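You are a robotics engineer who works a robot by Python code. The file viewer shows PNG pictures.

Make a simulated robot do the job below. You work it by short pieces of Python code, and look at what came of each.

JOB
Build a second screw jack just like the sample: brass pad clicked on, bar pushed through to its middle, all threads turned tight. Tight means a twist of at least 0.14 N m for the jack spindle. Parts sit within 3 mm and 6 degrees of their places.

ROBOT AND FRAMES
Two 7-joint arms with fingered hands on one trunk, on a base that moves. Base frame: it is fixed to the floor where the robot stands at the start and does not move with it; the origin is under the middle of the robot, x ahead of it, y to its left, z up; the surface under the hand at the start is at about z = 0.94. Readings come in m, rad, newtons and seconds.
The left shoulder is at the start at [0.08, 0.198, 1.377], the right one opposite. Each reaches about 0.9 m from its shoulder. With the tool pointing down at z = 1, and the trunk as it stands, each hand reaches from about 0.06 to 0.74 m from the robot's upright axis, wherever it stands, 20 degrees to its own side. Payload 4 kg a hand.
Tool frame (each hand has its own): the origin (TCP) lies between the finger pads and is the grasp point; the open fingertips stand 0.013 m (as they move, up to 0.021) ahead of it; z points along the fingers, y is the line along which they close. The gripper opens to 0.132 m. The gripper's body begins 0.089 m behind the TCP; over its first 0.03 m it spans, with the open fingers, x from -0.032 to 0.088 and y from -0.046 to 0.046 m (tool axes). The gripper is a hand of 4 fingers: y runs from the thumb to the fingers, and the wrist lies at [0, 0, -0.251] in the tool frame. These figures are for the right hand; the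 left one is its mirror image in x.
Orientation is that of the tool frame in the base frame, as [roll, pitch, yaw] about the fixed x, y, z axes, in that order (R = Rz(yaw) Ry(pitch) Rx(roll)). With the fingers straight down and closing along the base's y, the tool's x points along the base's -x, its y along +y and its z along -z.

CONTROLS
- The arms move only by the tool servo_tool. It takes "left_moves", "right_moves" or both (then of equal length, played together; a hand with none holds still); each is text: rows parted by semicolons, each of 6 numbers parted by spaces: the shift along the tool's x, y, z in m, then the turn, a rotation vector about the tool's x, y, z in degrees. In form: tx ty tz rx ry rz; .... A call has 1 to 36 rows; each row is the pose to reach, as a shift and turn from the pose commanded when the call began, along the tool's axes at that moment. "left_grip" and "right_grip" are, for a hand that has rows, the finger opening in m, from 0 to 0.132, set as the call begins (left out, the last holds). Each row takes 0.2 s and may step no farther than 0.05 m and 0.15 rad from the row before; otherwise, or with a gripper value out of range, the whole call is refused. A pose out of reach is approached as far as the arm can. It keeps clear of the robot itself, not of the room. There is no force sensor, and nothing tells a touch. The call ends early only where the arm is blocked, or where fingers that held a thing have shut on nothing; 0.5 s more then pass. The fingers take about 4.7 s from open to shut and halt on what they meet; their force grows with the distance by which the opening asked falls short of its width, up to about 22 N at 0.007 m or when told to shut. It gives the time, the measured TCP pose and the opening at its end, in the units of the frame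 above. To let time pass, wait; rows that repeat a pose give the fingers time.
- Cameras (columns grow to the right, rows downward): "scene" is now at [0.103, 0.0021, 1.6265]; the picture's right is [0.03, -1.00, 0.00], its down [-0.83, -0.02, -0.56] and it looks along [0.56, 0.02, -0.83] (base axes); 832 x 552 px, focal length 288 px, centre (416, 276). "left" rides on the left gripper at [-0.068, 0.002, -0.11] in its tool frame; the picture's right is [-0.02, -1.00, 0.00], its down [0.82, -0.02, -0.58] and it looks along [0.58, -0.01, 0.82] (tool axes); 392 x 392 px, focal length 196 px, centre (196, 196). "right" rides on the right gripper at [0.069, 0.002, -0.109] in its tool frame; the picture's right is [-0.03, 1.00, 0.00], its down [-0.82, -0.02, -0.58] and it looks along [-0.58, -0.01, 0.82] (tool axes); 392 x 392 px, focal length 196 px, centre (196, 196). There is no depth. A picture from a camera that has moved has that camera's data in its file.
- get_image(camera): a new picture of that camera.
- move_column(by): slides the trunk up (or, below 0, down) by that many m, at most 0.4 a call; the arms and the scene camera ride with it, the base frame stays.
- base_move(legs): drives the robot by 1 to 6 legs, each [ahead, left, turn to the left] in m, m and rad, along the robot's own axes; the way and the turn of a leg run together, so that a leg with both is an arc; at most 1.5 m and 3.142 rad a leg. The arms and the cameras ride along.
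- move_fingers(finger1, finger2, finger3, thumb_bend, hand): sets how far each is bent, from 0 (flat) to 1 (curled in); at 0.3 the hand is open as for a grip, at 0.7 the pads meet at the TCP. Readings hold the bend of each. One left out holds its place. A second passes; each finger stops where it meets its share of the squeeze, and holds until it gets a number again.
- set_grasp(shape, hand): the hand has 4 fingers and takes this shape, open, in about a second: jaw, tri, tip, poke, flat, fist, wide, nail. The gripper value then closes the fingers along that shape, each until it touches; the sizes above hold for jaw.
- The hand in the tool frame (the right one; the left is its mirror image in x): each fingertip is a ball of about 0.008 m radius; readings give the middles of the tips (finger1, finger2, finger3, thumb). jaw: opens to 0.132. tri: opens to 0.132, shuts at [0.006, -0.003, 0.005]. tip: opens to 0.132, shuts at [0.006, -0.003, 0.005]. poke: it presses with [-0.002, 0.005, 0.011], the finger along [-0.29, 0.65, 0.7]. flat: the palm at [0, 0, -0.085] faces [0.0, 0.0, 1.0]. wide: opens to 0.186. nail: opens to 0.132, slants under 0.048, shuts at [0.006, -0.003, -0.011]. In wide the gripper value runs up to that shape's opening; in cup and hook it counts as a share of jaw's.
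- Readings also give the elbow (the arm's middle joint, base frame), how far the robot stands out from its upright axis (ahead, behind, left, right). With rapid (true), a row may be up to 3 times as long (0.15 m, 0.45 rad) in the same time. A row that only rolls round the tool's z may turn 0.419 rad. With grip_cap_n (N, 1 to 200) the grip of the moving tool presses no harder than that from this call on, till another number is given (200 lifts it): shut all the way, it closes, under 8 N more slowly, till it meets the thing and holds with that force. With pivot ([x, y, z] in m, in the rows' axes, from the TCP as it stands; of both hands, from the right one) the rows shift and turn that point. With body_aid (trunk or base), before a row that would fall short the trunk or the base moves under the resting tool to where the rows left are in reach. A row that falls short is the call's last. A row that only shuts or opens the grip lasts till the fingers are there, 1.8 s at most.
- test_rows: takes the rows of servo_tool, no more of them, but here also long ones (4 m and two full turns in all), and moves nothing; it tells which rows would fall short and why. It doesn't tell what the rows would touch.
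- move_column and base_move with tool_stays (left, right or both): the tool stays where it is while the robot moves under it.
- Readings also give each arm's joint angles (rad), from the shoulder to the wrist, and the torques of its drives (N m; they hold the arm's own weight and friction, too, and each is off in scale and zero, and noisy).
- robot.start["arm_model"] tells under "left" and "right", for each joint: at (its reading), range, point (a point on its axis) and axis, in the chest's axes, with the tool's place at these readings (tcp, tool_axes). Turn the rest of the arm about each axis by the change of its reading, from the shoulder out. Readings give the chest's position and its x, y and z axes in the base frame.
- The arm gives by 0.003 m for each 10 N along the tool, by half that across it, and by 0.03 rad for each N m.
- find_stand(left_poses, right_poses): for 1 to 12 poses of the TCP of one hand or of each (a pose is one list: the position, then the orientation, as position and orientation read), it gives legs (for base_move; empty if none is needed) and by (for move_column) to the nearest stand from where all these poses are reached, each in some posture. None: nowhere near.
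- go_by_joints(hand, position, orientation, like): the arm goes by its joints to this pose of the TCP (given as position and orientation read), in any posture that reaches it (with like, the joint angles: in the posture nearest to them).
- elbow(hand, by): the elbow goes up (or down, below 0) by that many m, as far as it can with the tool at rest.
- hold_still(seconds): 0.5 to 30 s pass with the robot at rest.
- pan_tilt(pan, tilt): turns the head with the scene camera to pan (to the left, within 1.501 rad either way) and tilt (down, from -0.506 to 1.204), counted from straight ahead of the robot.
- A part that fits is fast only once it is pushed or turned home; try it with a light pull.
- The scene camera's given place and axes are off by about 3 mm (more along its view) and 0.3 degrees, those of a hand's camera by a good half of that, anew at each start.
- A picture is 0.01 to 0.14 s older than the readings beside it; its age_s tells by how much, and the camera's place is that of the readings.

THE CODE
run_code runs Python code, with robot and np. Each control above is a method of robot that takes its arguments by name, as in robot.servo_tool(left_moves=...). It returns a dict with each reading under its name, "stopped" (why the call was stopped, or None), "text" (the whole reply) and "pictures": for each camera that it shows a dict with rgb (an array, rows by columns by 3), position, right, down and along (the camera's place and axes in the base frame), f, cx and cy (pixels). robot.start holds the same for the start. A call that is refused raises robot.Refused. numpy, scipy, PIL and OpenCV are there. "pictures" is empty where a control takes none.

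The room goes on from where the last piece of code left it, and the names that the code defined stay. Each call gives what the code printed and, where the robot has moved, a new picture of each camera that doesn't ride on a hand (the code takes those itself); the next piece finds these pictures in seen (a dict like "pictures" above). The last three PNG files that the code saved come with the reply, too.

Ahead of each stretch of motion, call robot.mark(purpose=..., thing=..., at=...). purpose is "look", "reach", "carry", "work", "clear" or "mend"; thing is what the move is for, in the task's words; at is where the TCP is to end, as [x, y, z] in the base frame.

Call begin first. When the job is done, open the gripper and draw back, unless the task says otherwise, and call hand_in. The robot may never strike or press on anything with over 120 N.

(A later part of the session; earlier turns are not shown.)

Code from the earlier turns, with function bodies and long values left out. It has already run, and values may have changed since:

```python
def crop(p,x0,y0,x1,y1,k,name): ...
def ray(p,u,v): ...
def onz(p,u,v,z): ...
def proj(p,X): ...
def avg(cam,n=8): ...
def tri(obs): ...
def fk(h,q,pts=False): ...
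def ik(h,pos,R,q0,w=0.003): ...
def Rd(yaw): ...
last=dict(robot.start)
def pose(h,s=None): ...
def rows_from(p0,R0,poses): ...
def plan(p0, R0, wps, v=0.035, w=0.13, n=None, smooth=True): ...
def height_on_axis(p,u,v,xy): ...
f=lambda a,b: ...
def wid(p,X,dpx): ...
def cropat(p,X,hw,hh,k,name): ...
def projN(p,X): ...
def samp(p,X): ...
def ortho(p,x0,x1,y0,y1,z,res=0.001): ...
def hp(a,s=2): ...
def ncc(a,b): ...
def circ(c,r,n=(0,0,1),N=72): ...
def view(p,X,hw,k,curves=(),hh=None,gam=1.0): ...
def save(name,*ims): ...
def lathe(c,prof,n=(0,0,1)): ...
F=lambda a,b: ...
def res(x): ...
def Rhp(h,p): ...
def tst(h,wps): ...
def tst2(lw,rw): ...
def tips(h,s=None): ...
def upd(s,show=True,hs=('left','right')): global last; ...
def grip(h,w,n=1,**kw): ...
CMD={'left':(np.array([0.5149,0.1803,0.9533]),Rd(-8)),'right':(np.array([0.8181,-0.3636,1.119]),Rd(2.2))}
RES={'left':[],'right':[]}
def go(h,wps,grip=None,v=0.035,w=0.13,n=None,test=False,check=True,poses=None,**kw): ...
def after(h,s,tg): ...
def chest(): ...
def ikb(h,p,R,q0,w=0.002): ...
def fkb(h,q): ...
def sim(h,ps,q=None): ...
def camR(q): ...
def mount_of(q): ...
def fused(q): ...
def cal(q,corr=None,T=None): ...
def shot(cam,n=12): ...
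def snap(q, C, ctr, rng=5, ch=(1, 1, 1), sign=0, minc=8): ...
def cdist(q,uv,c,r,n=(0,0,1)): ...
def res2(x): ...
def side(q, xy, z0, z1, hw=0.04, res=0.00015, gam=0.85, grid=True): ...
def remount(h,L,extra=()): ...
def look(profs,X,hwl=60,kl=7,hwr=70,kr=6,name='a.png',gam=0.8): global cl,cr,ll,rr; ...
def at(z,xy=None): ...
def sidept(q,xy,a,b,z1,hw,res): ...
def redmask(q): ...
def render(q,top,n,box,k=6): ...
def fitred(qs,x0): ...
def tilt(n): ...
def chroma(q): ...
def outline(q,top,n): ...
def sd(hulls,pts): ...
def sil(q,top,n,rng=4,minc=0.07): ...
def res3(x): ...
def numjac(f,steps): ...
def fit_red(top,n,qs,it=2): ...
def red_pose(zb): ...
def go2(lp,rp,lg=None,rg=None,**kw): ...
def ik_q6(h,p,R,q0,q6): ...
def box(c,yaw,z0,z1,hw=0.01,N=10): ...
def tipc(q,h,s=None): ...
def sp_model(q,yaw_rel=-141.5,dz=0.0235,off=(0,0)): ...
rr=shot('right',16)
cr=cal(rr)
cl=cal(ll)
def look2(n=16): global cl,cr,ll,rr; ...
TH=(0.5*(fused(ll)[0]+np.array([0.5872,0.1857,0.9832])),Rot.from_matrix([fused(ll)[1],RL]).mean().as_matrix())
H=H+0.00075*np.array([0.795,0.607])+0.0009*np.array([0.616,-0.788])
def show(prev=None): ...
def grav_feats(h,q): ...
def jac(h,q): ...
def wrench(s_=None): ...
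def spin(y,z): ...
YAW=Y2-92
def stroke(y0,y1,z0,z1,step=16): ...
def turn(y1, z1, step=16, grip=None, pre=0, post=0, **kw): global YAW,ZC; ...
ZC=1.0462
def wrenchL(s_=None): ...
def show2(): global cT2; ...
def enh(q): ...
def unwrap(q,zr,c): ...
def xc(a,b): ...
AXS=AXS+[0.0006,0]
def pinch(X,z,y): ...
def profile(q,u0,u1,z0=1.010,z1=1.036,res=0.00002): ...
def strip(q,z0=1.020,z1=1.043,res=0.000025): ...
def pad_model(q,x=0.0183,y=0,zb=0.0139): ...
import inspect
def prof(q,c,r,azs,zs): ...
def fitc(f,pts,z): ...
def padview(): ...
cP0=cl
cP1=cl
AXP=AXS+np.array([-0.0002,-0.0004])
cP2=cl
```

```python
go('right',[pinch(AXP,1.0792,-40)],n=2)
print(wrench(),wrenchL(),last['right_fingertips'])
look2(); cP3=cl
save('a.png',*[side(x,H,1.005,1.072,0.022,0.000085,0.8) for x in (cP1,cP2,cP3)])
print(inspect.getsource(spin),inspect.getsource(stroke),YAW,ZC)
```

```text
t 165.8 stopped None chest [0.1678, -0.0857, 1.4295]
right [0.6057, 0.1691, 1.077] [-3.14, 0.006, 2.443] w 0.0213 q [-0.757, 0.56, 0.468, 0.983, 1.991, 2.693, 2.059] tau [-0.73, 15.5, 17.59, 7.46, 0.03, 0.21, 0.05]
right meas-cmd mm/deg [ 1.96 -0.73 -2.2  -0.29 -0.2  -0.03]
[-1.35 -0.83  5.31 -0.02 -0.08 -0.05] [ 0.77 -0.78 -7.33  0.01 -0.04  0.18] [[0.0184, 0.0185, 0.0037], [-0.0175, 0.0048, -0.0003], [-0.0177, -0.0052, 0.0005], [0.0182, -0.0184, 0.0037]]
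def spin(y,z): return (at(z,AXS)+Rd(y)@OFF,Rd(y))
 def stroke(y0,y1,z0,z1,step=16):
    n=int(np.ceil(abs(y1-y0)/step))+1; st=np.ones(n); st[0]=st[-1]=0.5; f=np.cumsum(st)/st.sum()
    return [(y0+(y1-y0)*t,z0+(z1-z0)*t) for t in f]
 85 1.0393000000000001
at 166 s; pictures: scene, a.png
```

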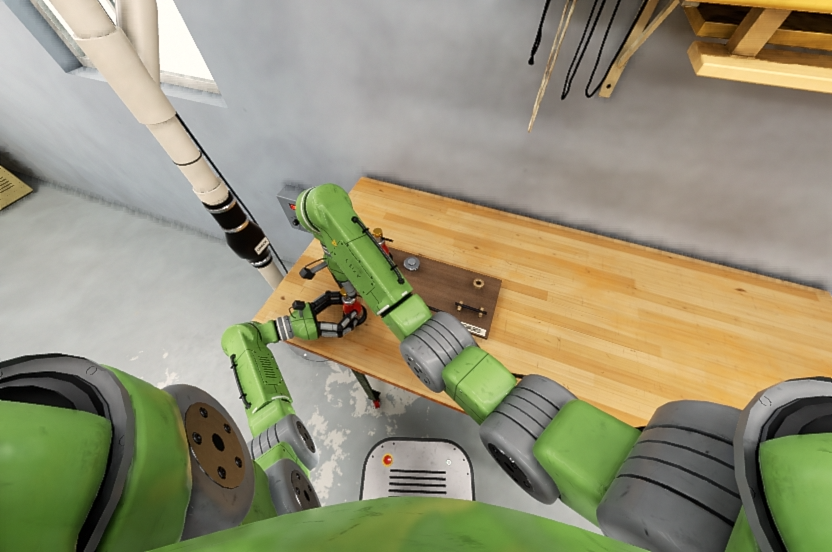

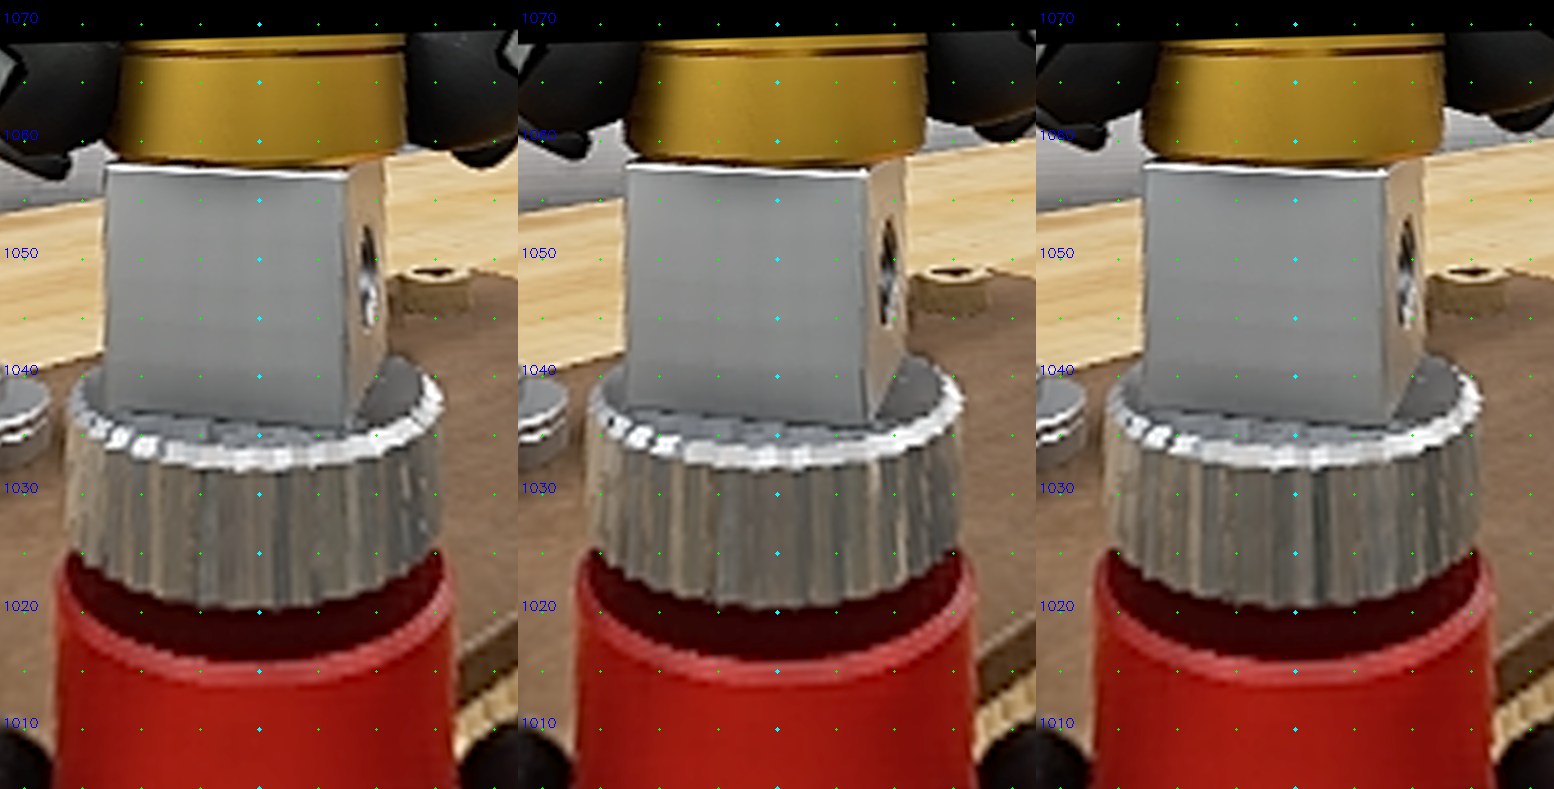

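```python
robot.mark(purpose='mend',thing='jack spindle',at=at(1.0395,AXS).tolist())
OFF=np.array([0,0.0002,0.])
p0,R0=CMD['right']
ps=[pinch(AXP,1.076,-40),pinch(AXP,1.076,-41)]+plan(*pinch(AXP,1.076,-41),[spin(-62,1.066),spin(-80,1.0395)],0.012,0.13,None)
go('right',None,grip=0.030,poses=ps)
YAW,ZC=-80,1.0395
print(wrench())
look2()
def spview():
    a,fa=view(cr,[*AXS,1.05],60,6,[circ(cr['tcp'][0],0.0155)])
    b=side(cl,H,1.0,1.072,0.04,0.0001,0.7)
    save('a.png',a,b); return fa
fa=spview()
```

```text
t 168.1 stopped None chest [0.1672, -0.086, 1.4295]
right [0.5905, 0.182, 1.0385] [3.14, 0.002, 1.747] w 0.0296 q [-0.791, 0.649, 0.175, 1.134, 2.105, 2.564, 2.899] tau [-0.45, 13.98, 13.95, 6.29, -0.03, -0.1, -0.01]
right meas-cmd mm/deg [ 0.39 -0.03 -1.   -0.1  -0.11  0.1 ]
[ 0.45  0.86 -0.65 -0.03 -0.05 -0.  ]
origin 133 136 k 6
at 168 s; pictures: scene, a.png
```

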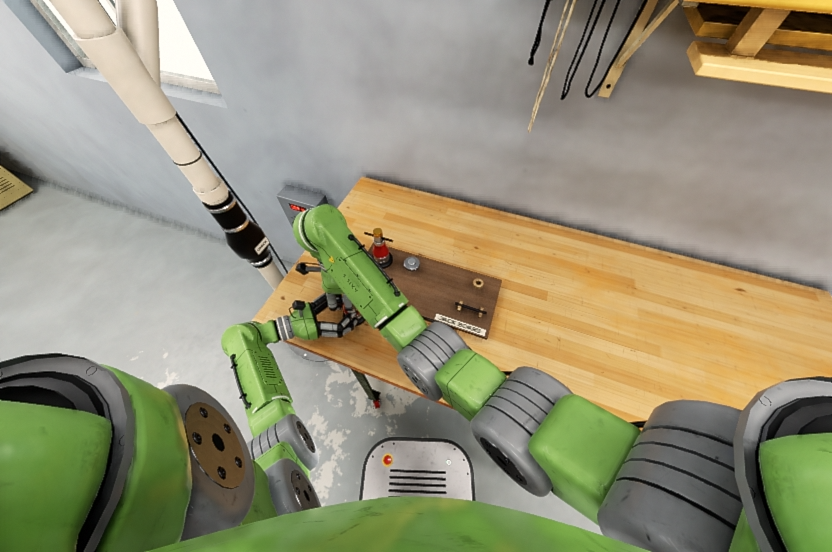

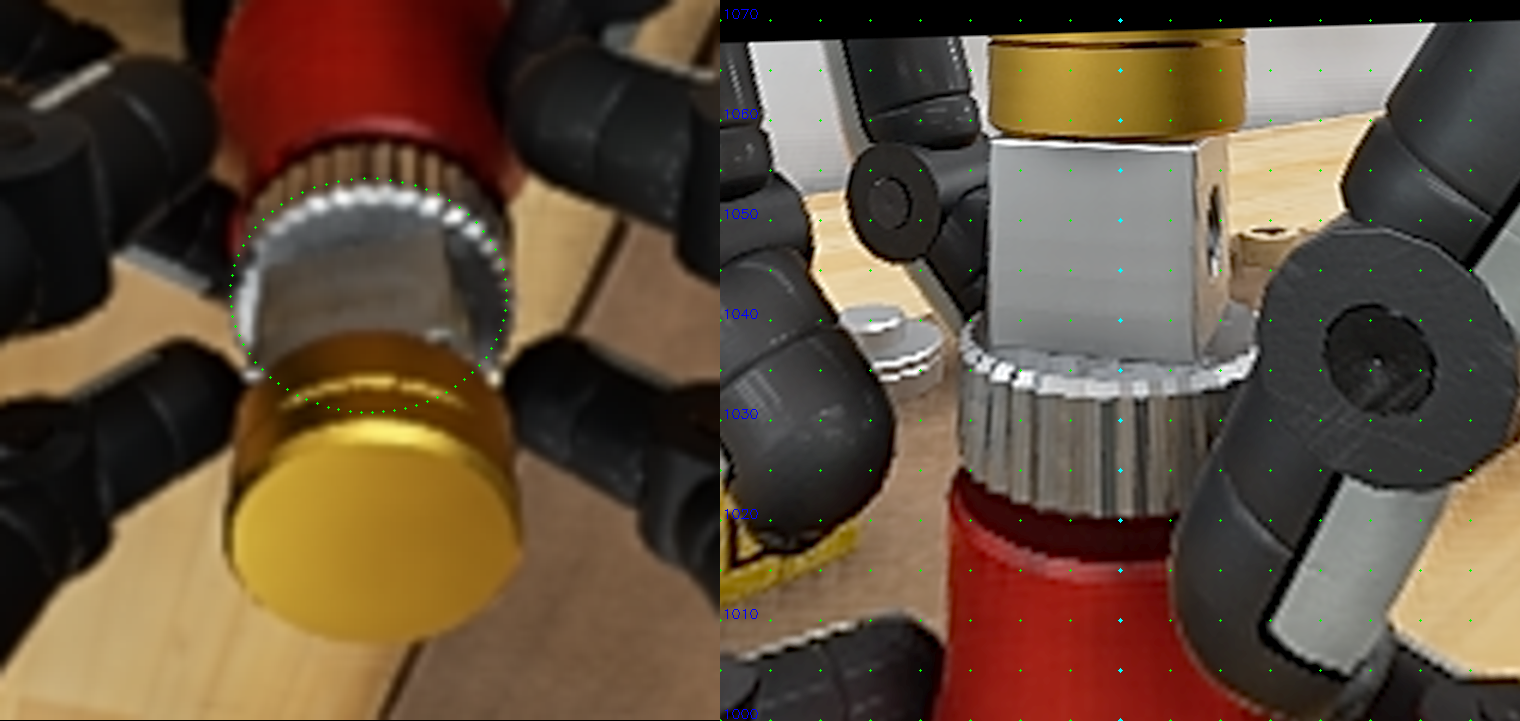

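```python
def gap_of(qh,az=(-25,5)):
    zs=np.arange(1.020,1.046,0.00005)
    a0=np.arctan2(qh['position'][1]-H[1],qh['position'][0]-H[0])
    pr=prof(qh,H,0.015,a0+np.radians(np.linspace(*az,13)),zs)
    return zs,pr
UN=[cl]
turn(258,1.0398,step=20,grip=0.0,pre=1)
look2(); UN.append(cl)
save('a.png',*[side(x,H,1.005,1.072,0.028,0.0001,0.7) for x in UN[-3:]])
print(last['right_fingertips'],wrenchL())
```

```text
t 173.3 stopped None chest [0.1687, -0.0873, 1.4297]
right [0.5929, 0.1817, 1.0398] [3.14, 0.007, 1.356] w 0.0 q [-0.787, 0.414, 0.951, 0.372, 2.382, 2.164, -2.716] tau [-2.73, 14.07, 16.47, 6.7, 1.15, -0.1, -0.09]
right meas-cmd mm/deg [ 2.79 -0.25  0.   -0.41 -0.   -0.31]
wrench [-1.17  6.25 -1.69  0.01 -0.    0.08]
[[0.0183, 0.0122, 0.0066], [-0.0177, 0.0002, 0.0014], [-0.0182, -0.0089, 0.006], [0.0223, 0.0049, -0.0001]] [-0.47 -5.64 -4.46  0.53  0.24  0.42]
at 173 s; pictures: scene, a.png
```

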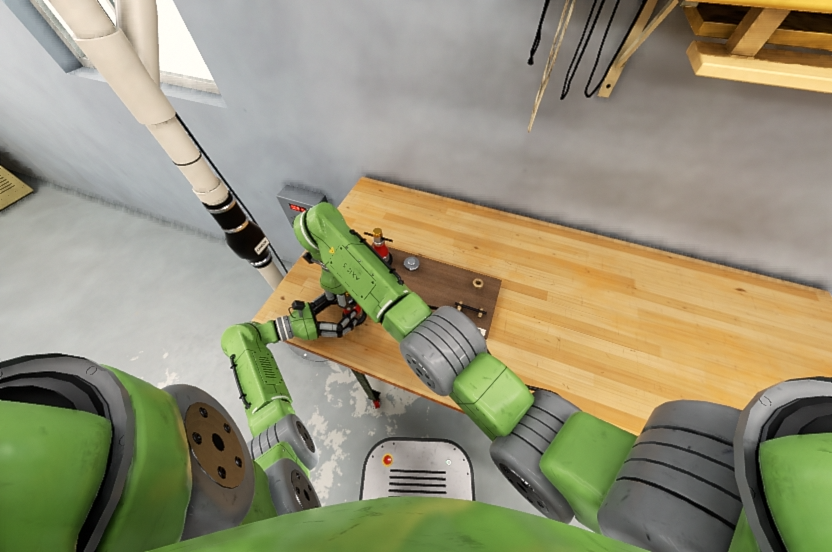

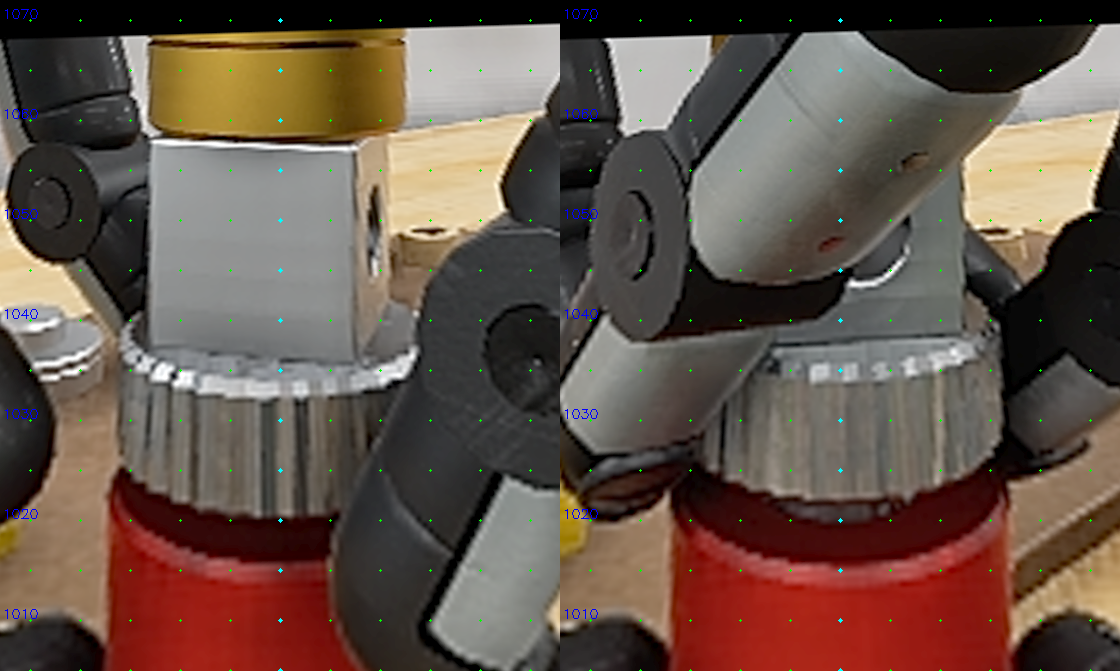

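```python
lb=shot('left',40); clb=cal(lb,T=TH)
b,fb=view(clb,[*H,1.025],45,10,gam=0.5)
c_,_=view(clb,[*H,1.025],45,10,[circ([*H,1.0255],0.008),circ([*H,1.0255],0.016),circ([*H,1.0285],0.008)],gam=0.5)
save('a.png',b,c_)
```

```text
origin 149 75 k 10
origin 149 75 k 10
at 173 s; pictures: a.png
```

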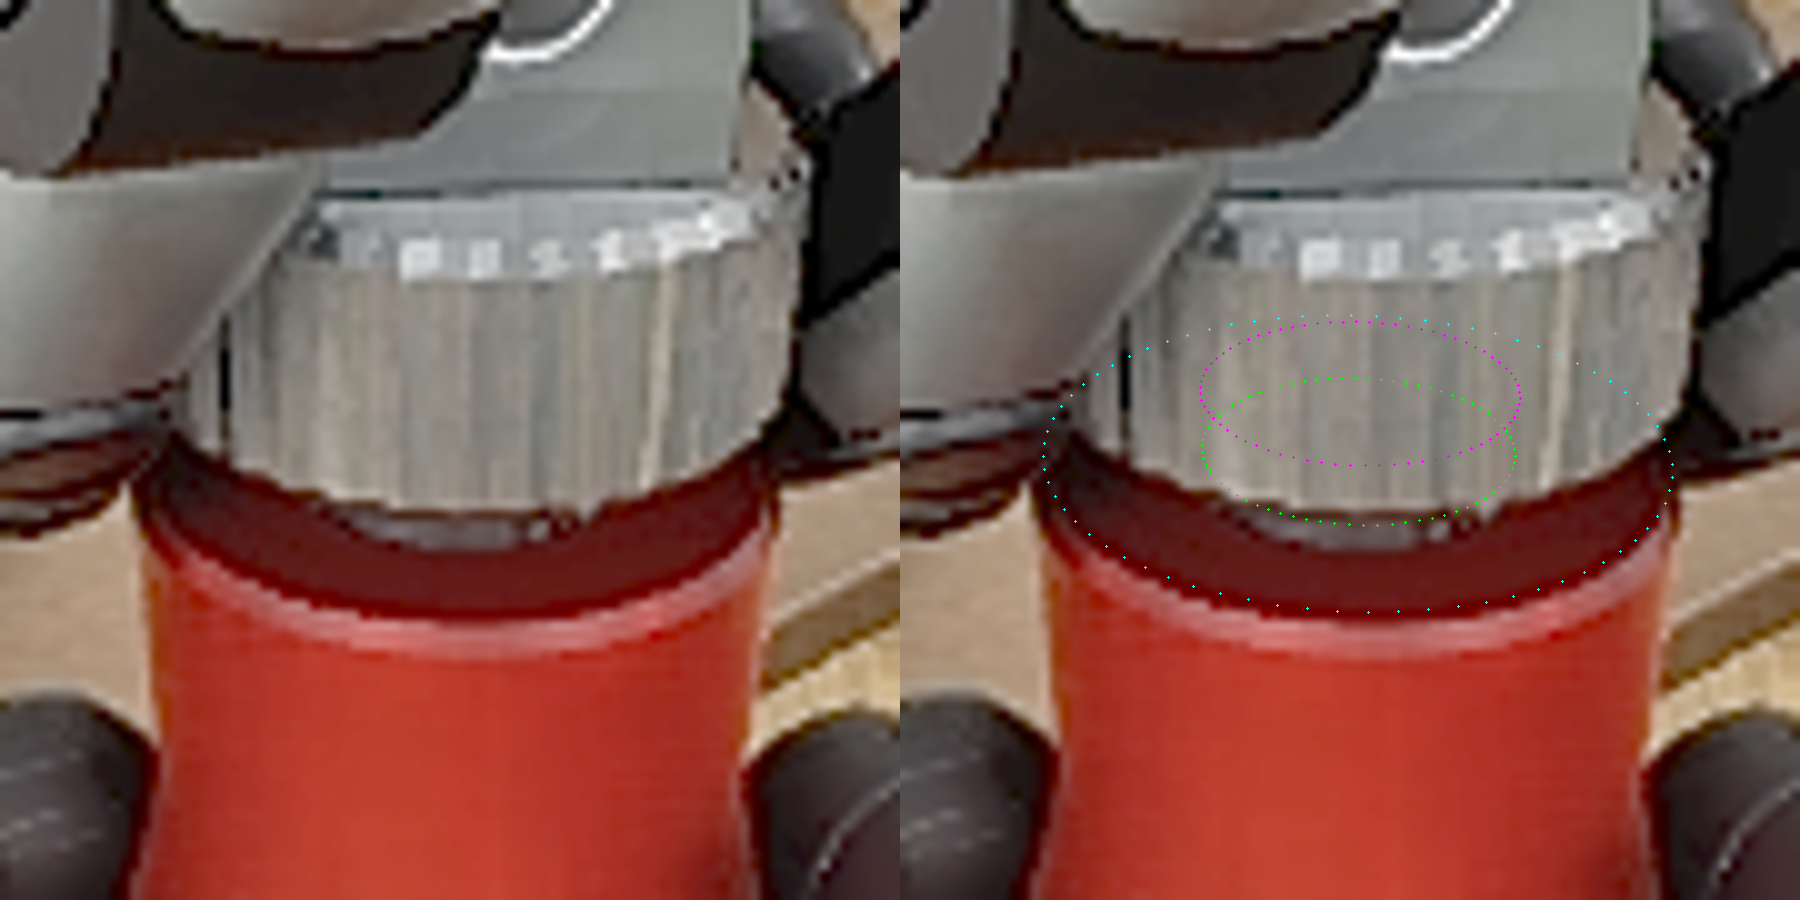

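```python
turn(-80,1.0402,step=22,grip=0.024,pre=3)
look2(); UN.append(cl)
turn(258,ZC+0.0018,step=20,grip=0.003,pre=4)
look2(); UN.append(cl)
save('a.png',*[side(x,H,1.005,1.072,0.028,0.0001,0.6) for x in UN[-3:]])
print(last['right_fingertips'],wrenchL())
```

```text
t 179.2 stopped None chest [0.1694, -0.0861, 1.4296]
right [0.5915, 0.1821, 1.0385] [3.141, -0.002, 1.741] w 0.0245 q [-0.787, 0.648, 0.168, 1.147, 2.107, 2.566, 2.902] tau [0.12, 13.69, 13.98, 6.43, -0.04, 0.04, -0.01]
right meas-cmd mm/deg [ 1.39  0.07 -1.7   0.12 -0.01 -0.25]
wrench [-0.08 -0.8   0.38  0.03  0.01 -0.  ]
t 184.9 stopped None chest [0.1686, -0.0853, 1.43]
right [0.592, 0.1807, 1.0394] [3.133, 0.002, 1.366] w 0.0075 q [-0.792, 0.398, 0.962, 0.382, 2.381, 2.159, -2.721] tau [-2.23, 14.85, 17.86, 7.95, 0.78, 0.17, -0.17]
right meas-cmd mm/deg [ 1.89 -1.25 -2.6  -0.21 -0.46  0.27]
wrench [-2.1   2.65  3.36  0.02 -0.05  0.16]
[[0.018, 0.0118, 0.0053], [-0.0183, 0.0043, 0.0018], [-0.0176, -0.0078, 0.0025], [0.0212, -0.0068, 0.0035]] [-0.74 -2.84 -6.06  0.31  0.08  0.61]
at 185 s; pictures: scene, a.png
```

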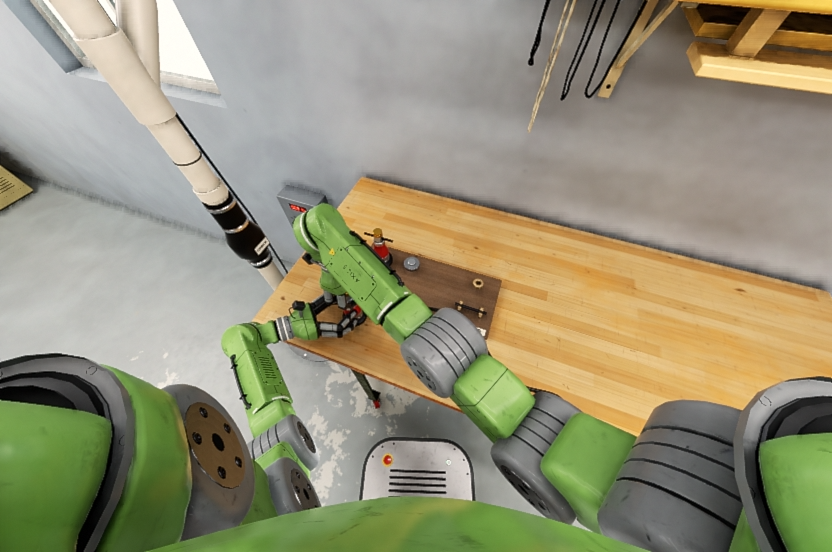

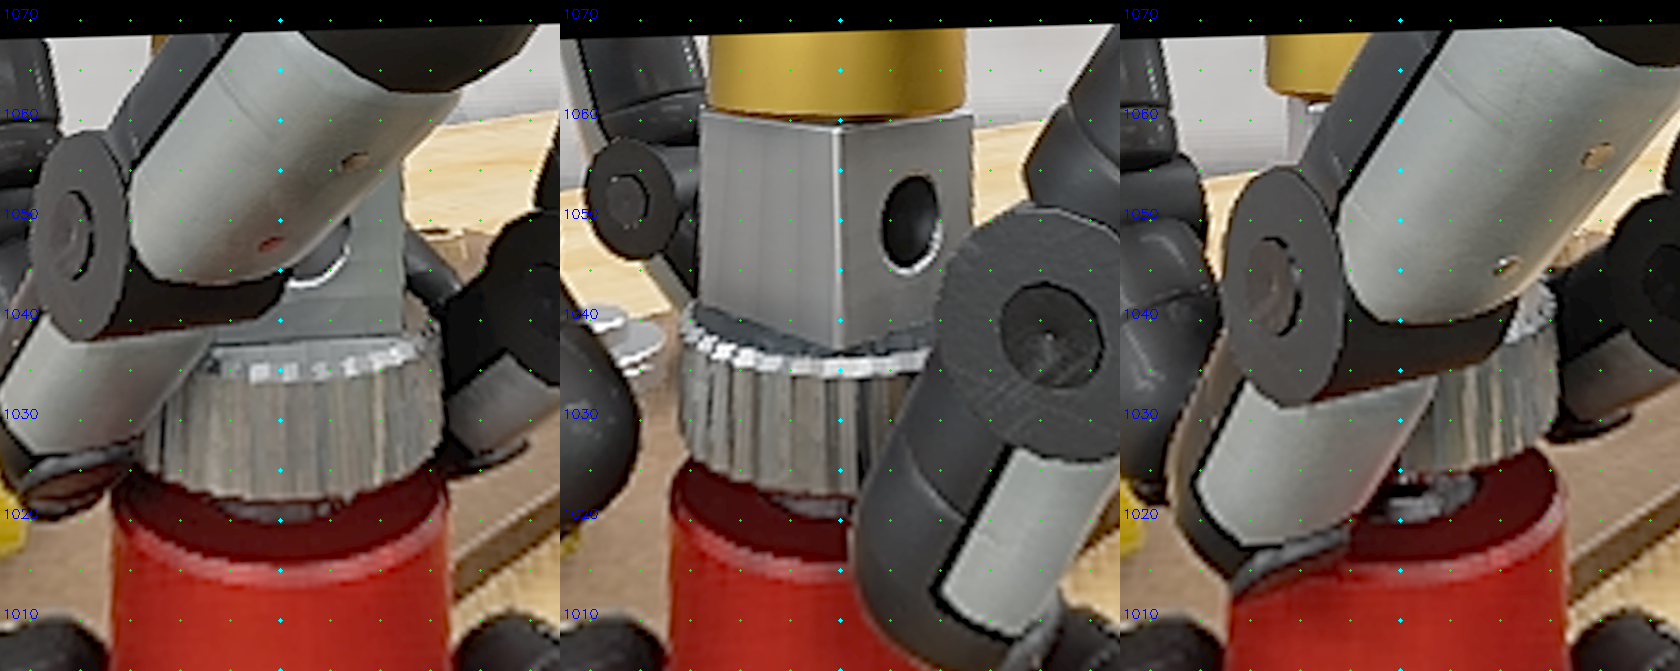

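```python
lb=shot('left',40); clb0=cal(lb,T=TH)
turn(-80,1.0430,step=22,grip=0.024,pre=3)
look2(40); UN.append(cl)
b,fb=view(cl,[*H,1.025],45,10,gam=0.5)
c_,_=view(clb0,[*H,1.025],45,10,gam=0.5)
save('a.png',b,c_)
```

```text
t 190.0 stopped None chest [0.1696, -0.0848, 1.4305]
right [0.5921, 0.1815, 1.0402] [-3.139, 0.001, 1.744] w 0.0244 q [-0.787, 0.675, 0.119, 1.18, 2.082, 2.597, 2.873] tau [-0.96, 14.13, 14.05, 6.13, 0.0, 0.06, -0.01]
right meas-cmd mm/deg [ 1.99 -0.53 -2.8  -0.08  0.14 -0.08]
wrench [-0.48  0.37  0.07 -0.08 -0.09 -0.  ]
origin 149 75 k 10
origin 149 75 k 10
at 190 s; pictures: scene, a.png
```

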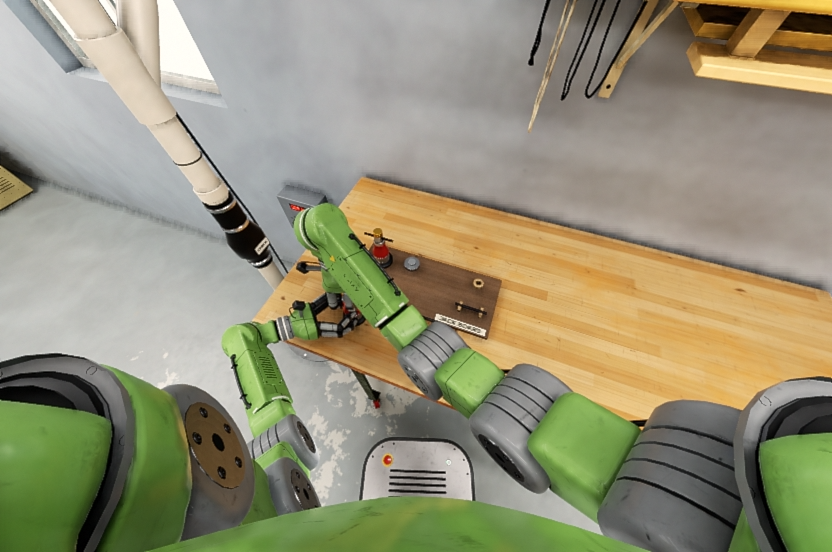

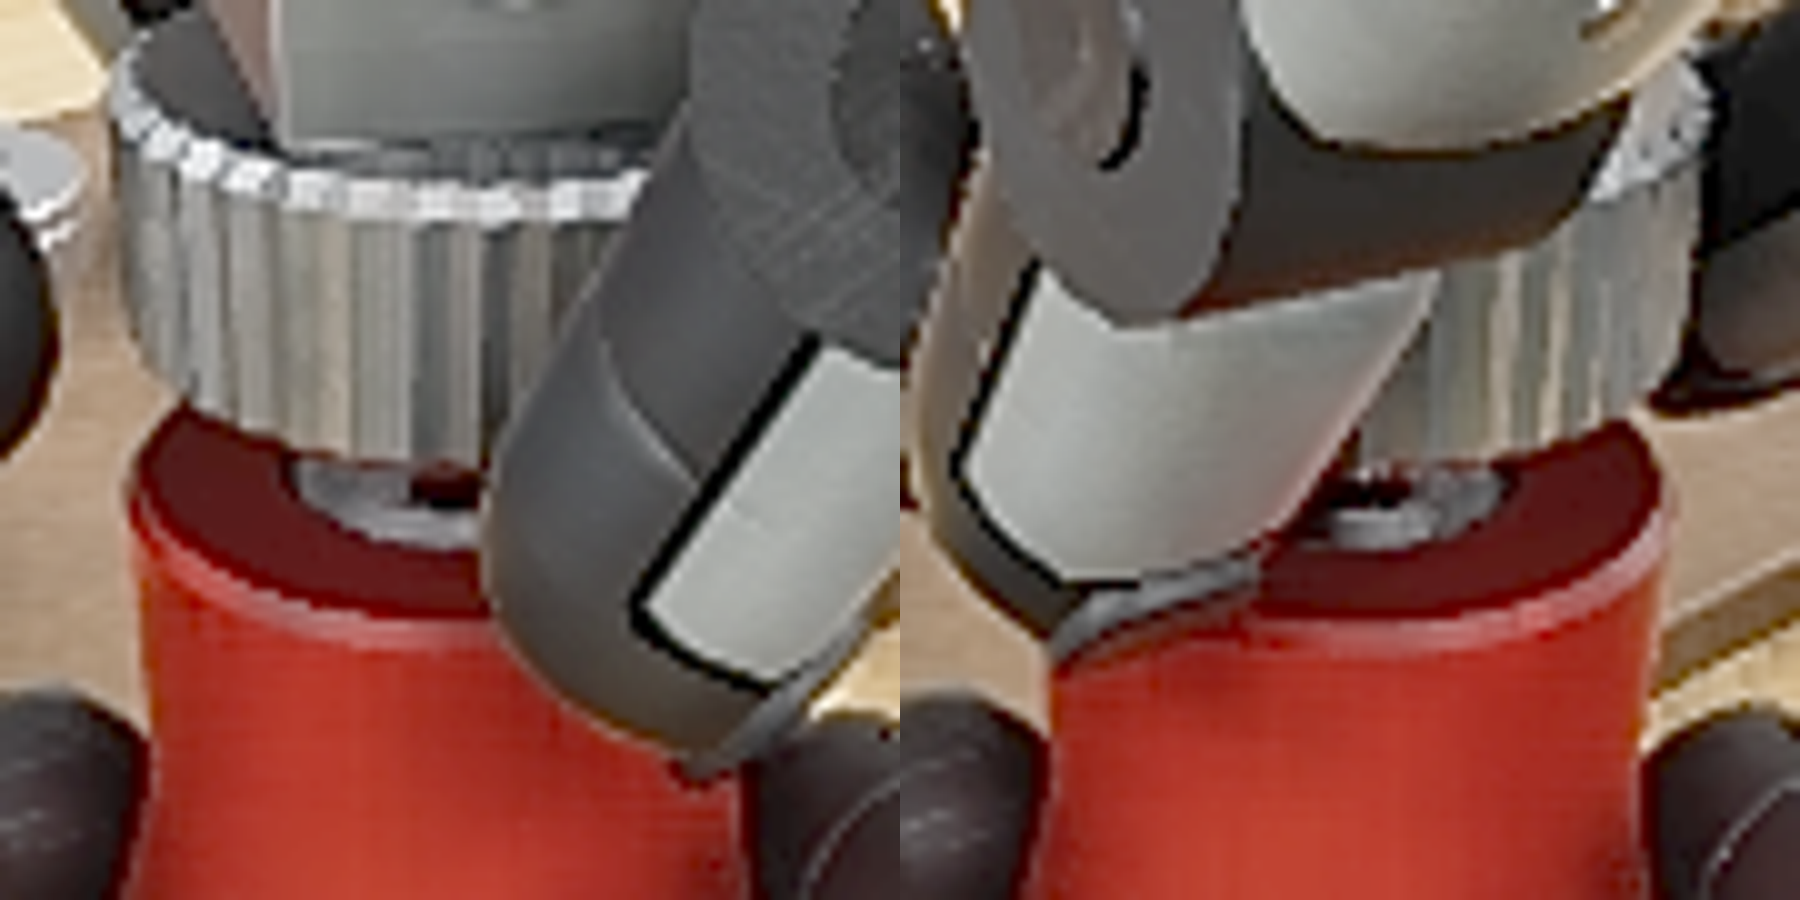

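```python
a,fa=view(cr,[*AXS,1.05],60,6,[circ(cr['tcp'][0],0.0155)])
b=side(cl,H,1.0,1.072,0.04,0.0001,0.7)
save('a.png',a,b); print(cr['tcp'][0],rr['position'],CMD['right'][0],np.array(RES['right'][-10:]).round(1))
```

```text
origin 132 132 k 6
[0.59097835 0.18169813 1.04207105] [0.5815 0.249  1.1513] [0.59011383 0.18202654 1.043     ] [[ 2.2  1.3 -1.3 -0.3 -0.1 -0. ]
 [ 1.5 -0.9 -0.4 -0.1 -0.1 -0. ]
 [ 2.2 -0.9  4.   0.2 -0.1 -0. ]
 [ 1.4  0.1 -2.2 -0.2 -0.1 -0. ]
 [ 2.  -0.7 -2.2 -0.3 -0.2 -0. ]
 [ 0.4 -0.  -1.  -0.1 -0.1  0.1]
 [ 2.8 -0.3  0.  -0.4 -0.  -0.3]
 [ 1.4  0.1 -1.7  0.1 -0.  -0.2]
 [ 1.9 -1.3 -2.6 -0.2 -0.5  0.3]
 [ 2.  -0.5 -2.8 -0.1  0.1 -0.1]]
at 190 s; pictures: a.png
```

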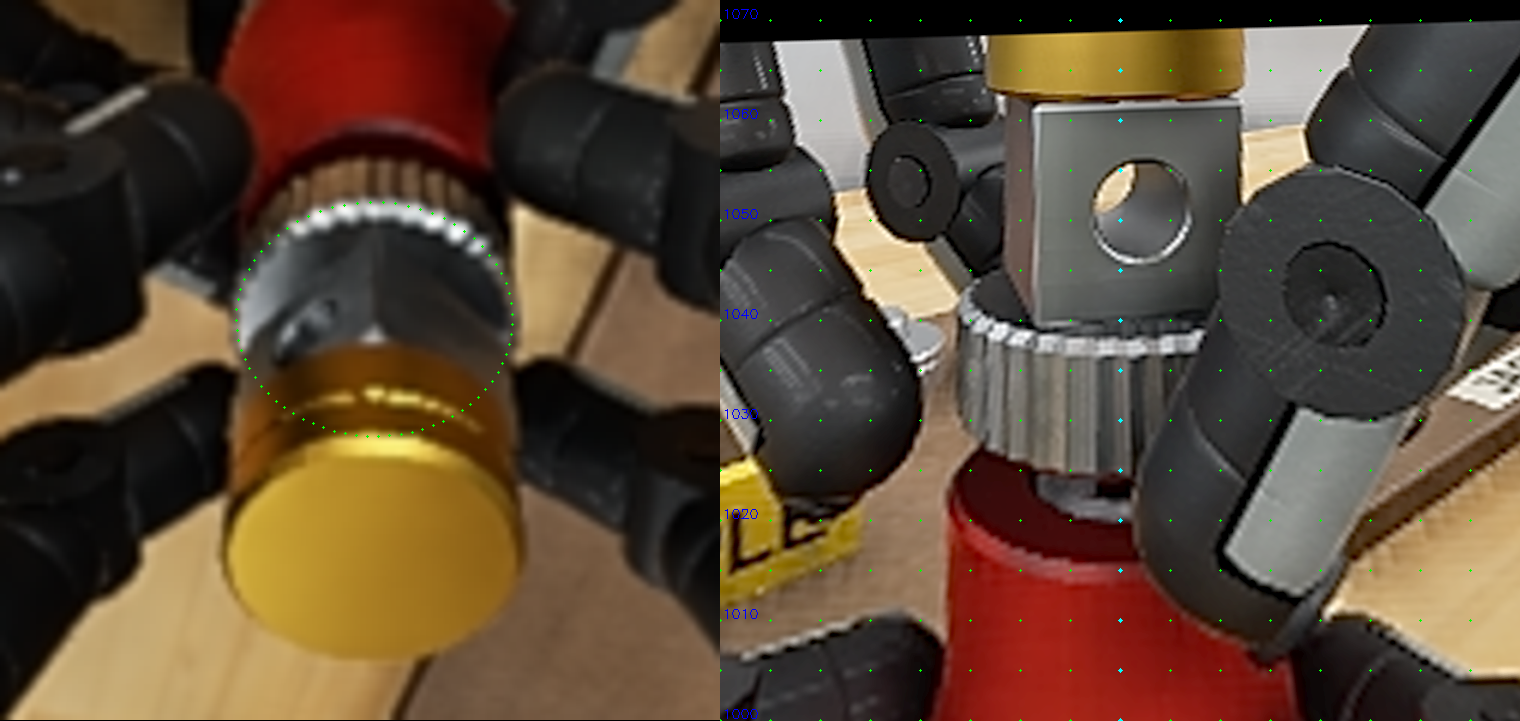

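```python
turn(258,ZC+0.0018,step=20,grip=0.003,pre=4)
turn(-80,ZC+0.0001,step=22,grip=0.024,pre=3)
look2(); UN.append(cl)
turn(258,ZC+0.0018,step=20,grip=0.003,pre=4)
look2(); UN.append(cl)
save('a.png',*[side(x,H,1.005,1.072,0.028,0.0001,0.6) for x in UN[-3:]])
print(last['right_fingertips'],wrenchL())
```

```text
t 195.5 stopped None chest [0.1689, -0.0854, 1.4333]
right [0.5911, 0.182, 1.0435] [-3.141, 0.0, 1.363] w 0.0053 q [-0.789, 0.405, 0.946, 0.398, 2.381, 2.173, -2.726] tau [-2.05, 14.84, 16.68, 7.24, 0.44, -0.14, -0.06]
right meas-cmd mm/deg [ 0.99  0.05 -1.3   0.01  0.03  0.09]
wrench [-0.6   3.37  0.98 -0.07 -0.11  0.06]
t 200.6 stopped None chest [0.1677, -0.0868, 1.4333]
right [0.5914, 0.1824, 1.043] [3.141, 0.004, 1.746] w 0.0244 q [-0.791, 0.682, 0.105, 1.183, 2.079, 2.594, 2.876] tau [-0.78, 13.71, 13.94, 6.4, 0.03, -0.05, 0.01]
right meas-cmd mm/deg [ 1.29  0.37 -1.9  -0.22 -0.07  0.04]
wrench [ 0.12  1.16 -0.74 -0.02 -0.08 -0.02]
t 206.3 stopped None chest [0.1677, -0.087, 1.4333]
right [0.5917, 0.1816, 1.0458] [3.14, 0.002, 1.364] w 0.0024 q [-0.789, 0.412, 0.941, 0.401, 2.372, 2.185, -2.733] tau [-0.13, 13.42, 16.14, 6.54, 0.32, 0.12, 0.07]
right meas-cmd mm/deg [ 1.59 -0.35 -0.9  -0.13 -0.07  0.15]
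wrench [-0.34  0.84  0.15  0.07  0.08 -0.08]
[[0.0178, 0.0107, 0.0049], [-0.0186, 0.0098, 0.0065], [-0.0181, -0.0116, 0.0058], [0.0207, -0.0097, 0.0054]] [-0.05 -3.01 -6.77  0.22  0.08  0.29]
at 206 s; pictures: scene, a.png
```

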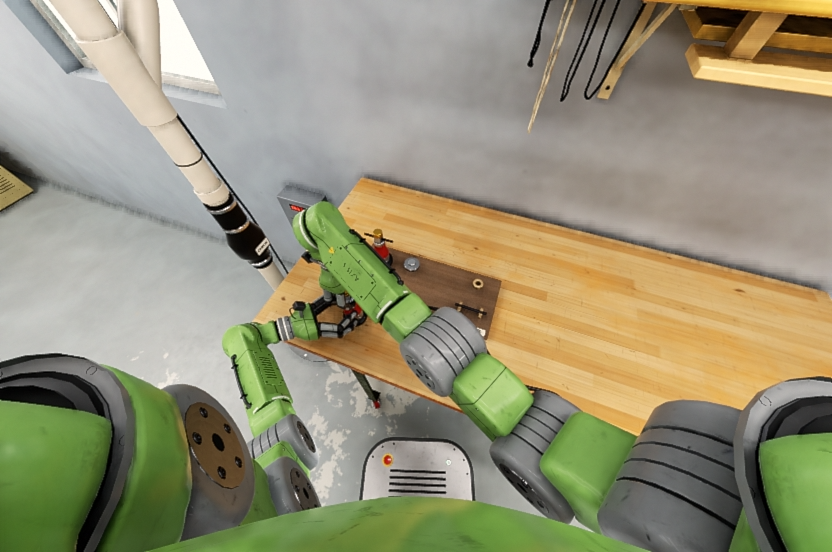

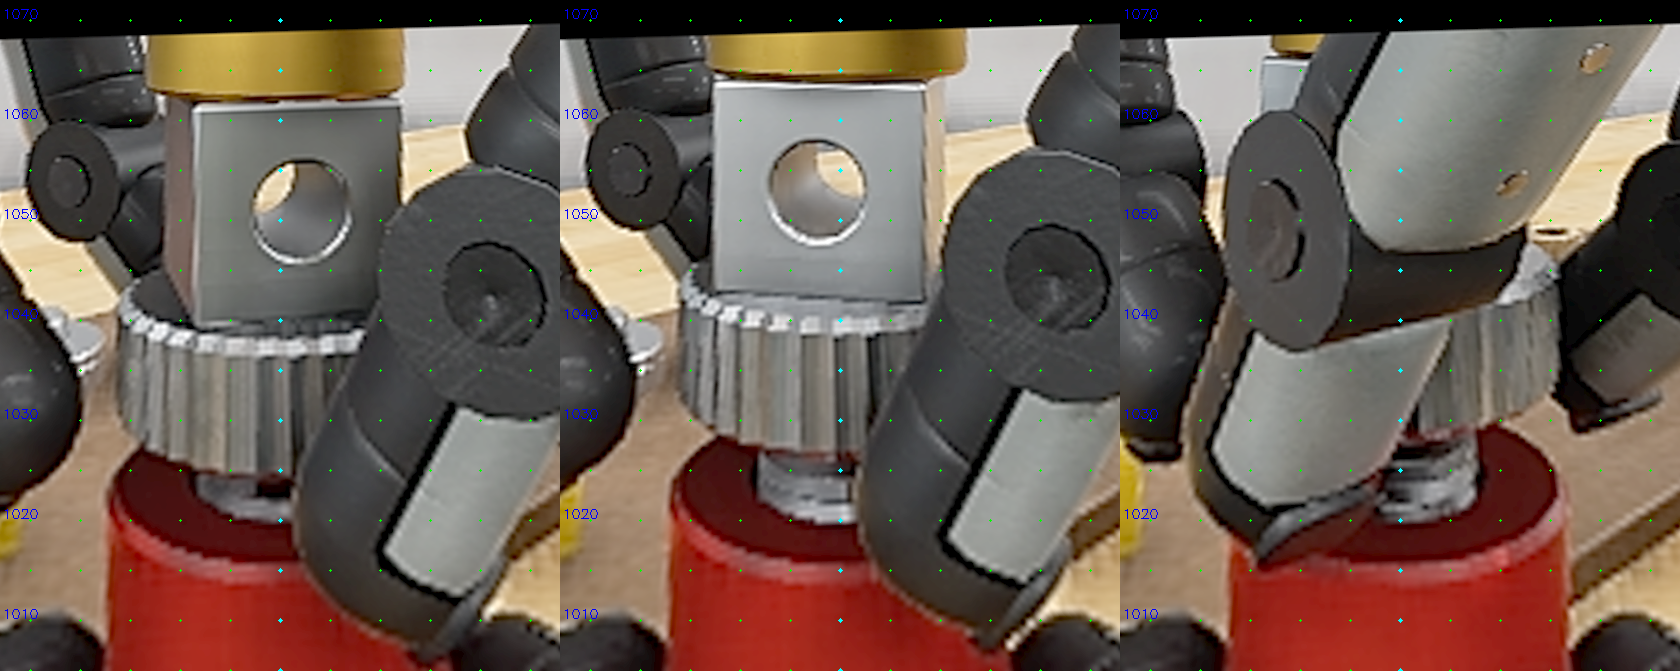

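```python
turn(-80,ZC+0.0003,step=22,grip=0.024,pre=3)
look2(); UN.append(cl)
fa=spview()
```

```text
t 211.3 stopped None chest [0.1677, -0.0867, 1.4333]
right [0.5914, 0.182, 1.0453] [-3.139, 0.001, 1.742] w 0.0239 q [-0.787, 0.691, 0.099, 1.189, 2.068, 2.613, 2.862] tau [0.05, 13.09, 14.18, 6.38, 0.12, 0.04, 0.0]
right meas-cmd mm/deg [ 1.29 -0.03 -1.7  -0.08  0.14 -0.19]
wrench [ 0.06  0.17 -0.62  0.08  0.03 -0.01]
origin 132 129 k 6
at 211 s; pictures: scene, a.png
```

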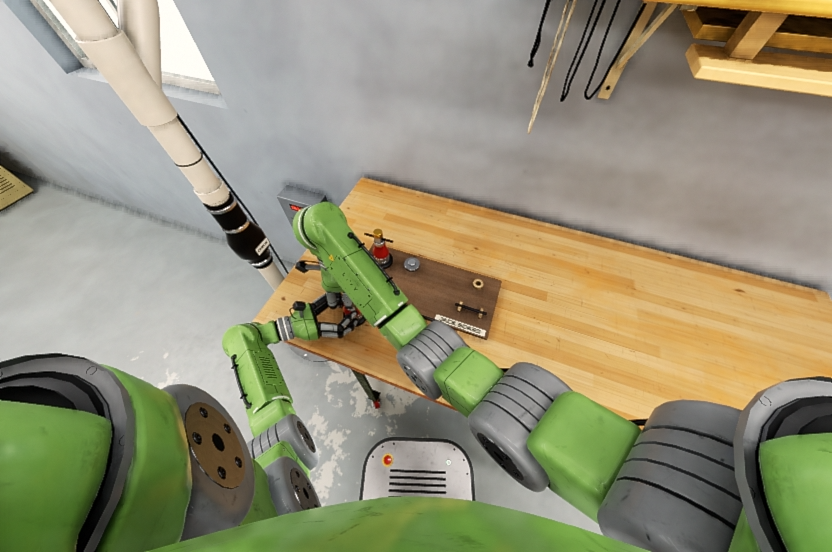

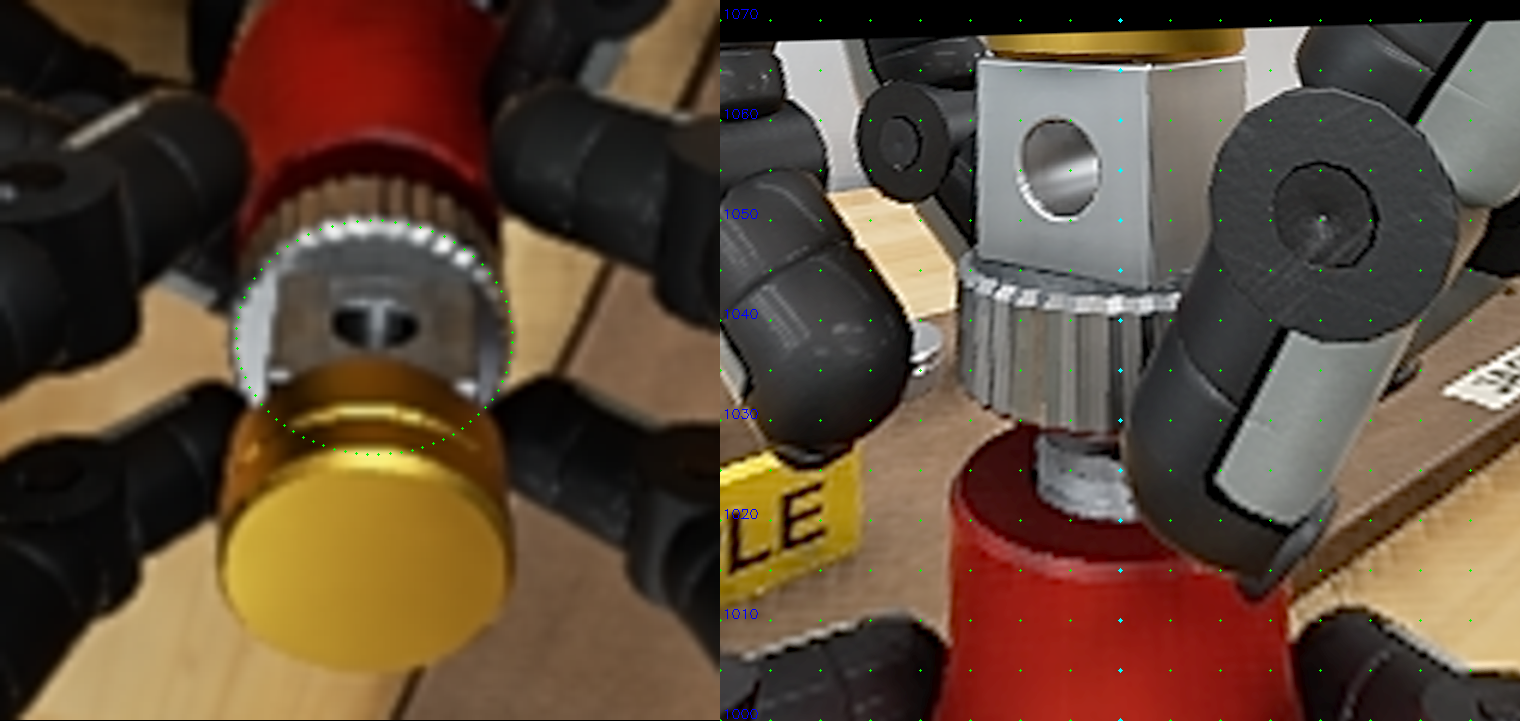

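```python
turn(218,ZC+0.0035,step=20,grip=0.003,pre=4)
look2(); UN.append(cl)
fa=spview(); print(last['right_fingertips'],wrenchL())
```

```text
t 216.4 stopped None chest [0.1677, -0.0868, 1.4333]
right [0.5909, 0.1829, 1.0492] [3.138, 0.006, 0.663] w 0.0023 q [-0.789, 0.422, 0.873, 0.497, 2.33, 2.255, -2.079] tau [0.22, 13.36, 16.43, 7.12, -0.09, 0.05, 0.03]
right meas-cmd mm/deg [ 0.86  1.07 -1.3  -0.37  0.14 -0.01]
wrench [-0.13 -0.97  1.71  0.06  0.   -0.04]
origin 133 127 k 6
[[0.0179, 0.0094, 0.0047], [-0.0182, 0.0104, 0.0051], [-0.0179, -0.0132, 0.0069], [0.0197, -0.0088, 0.0047]] [-1.69 -2.43 -5.36  0.42  0.22  0.52]
at 216 s; pictures: scene, a.png
```

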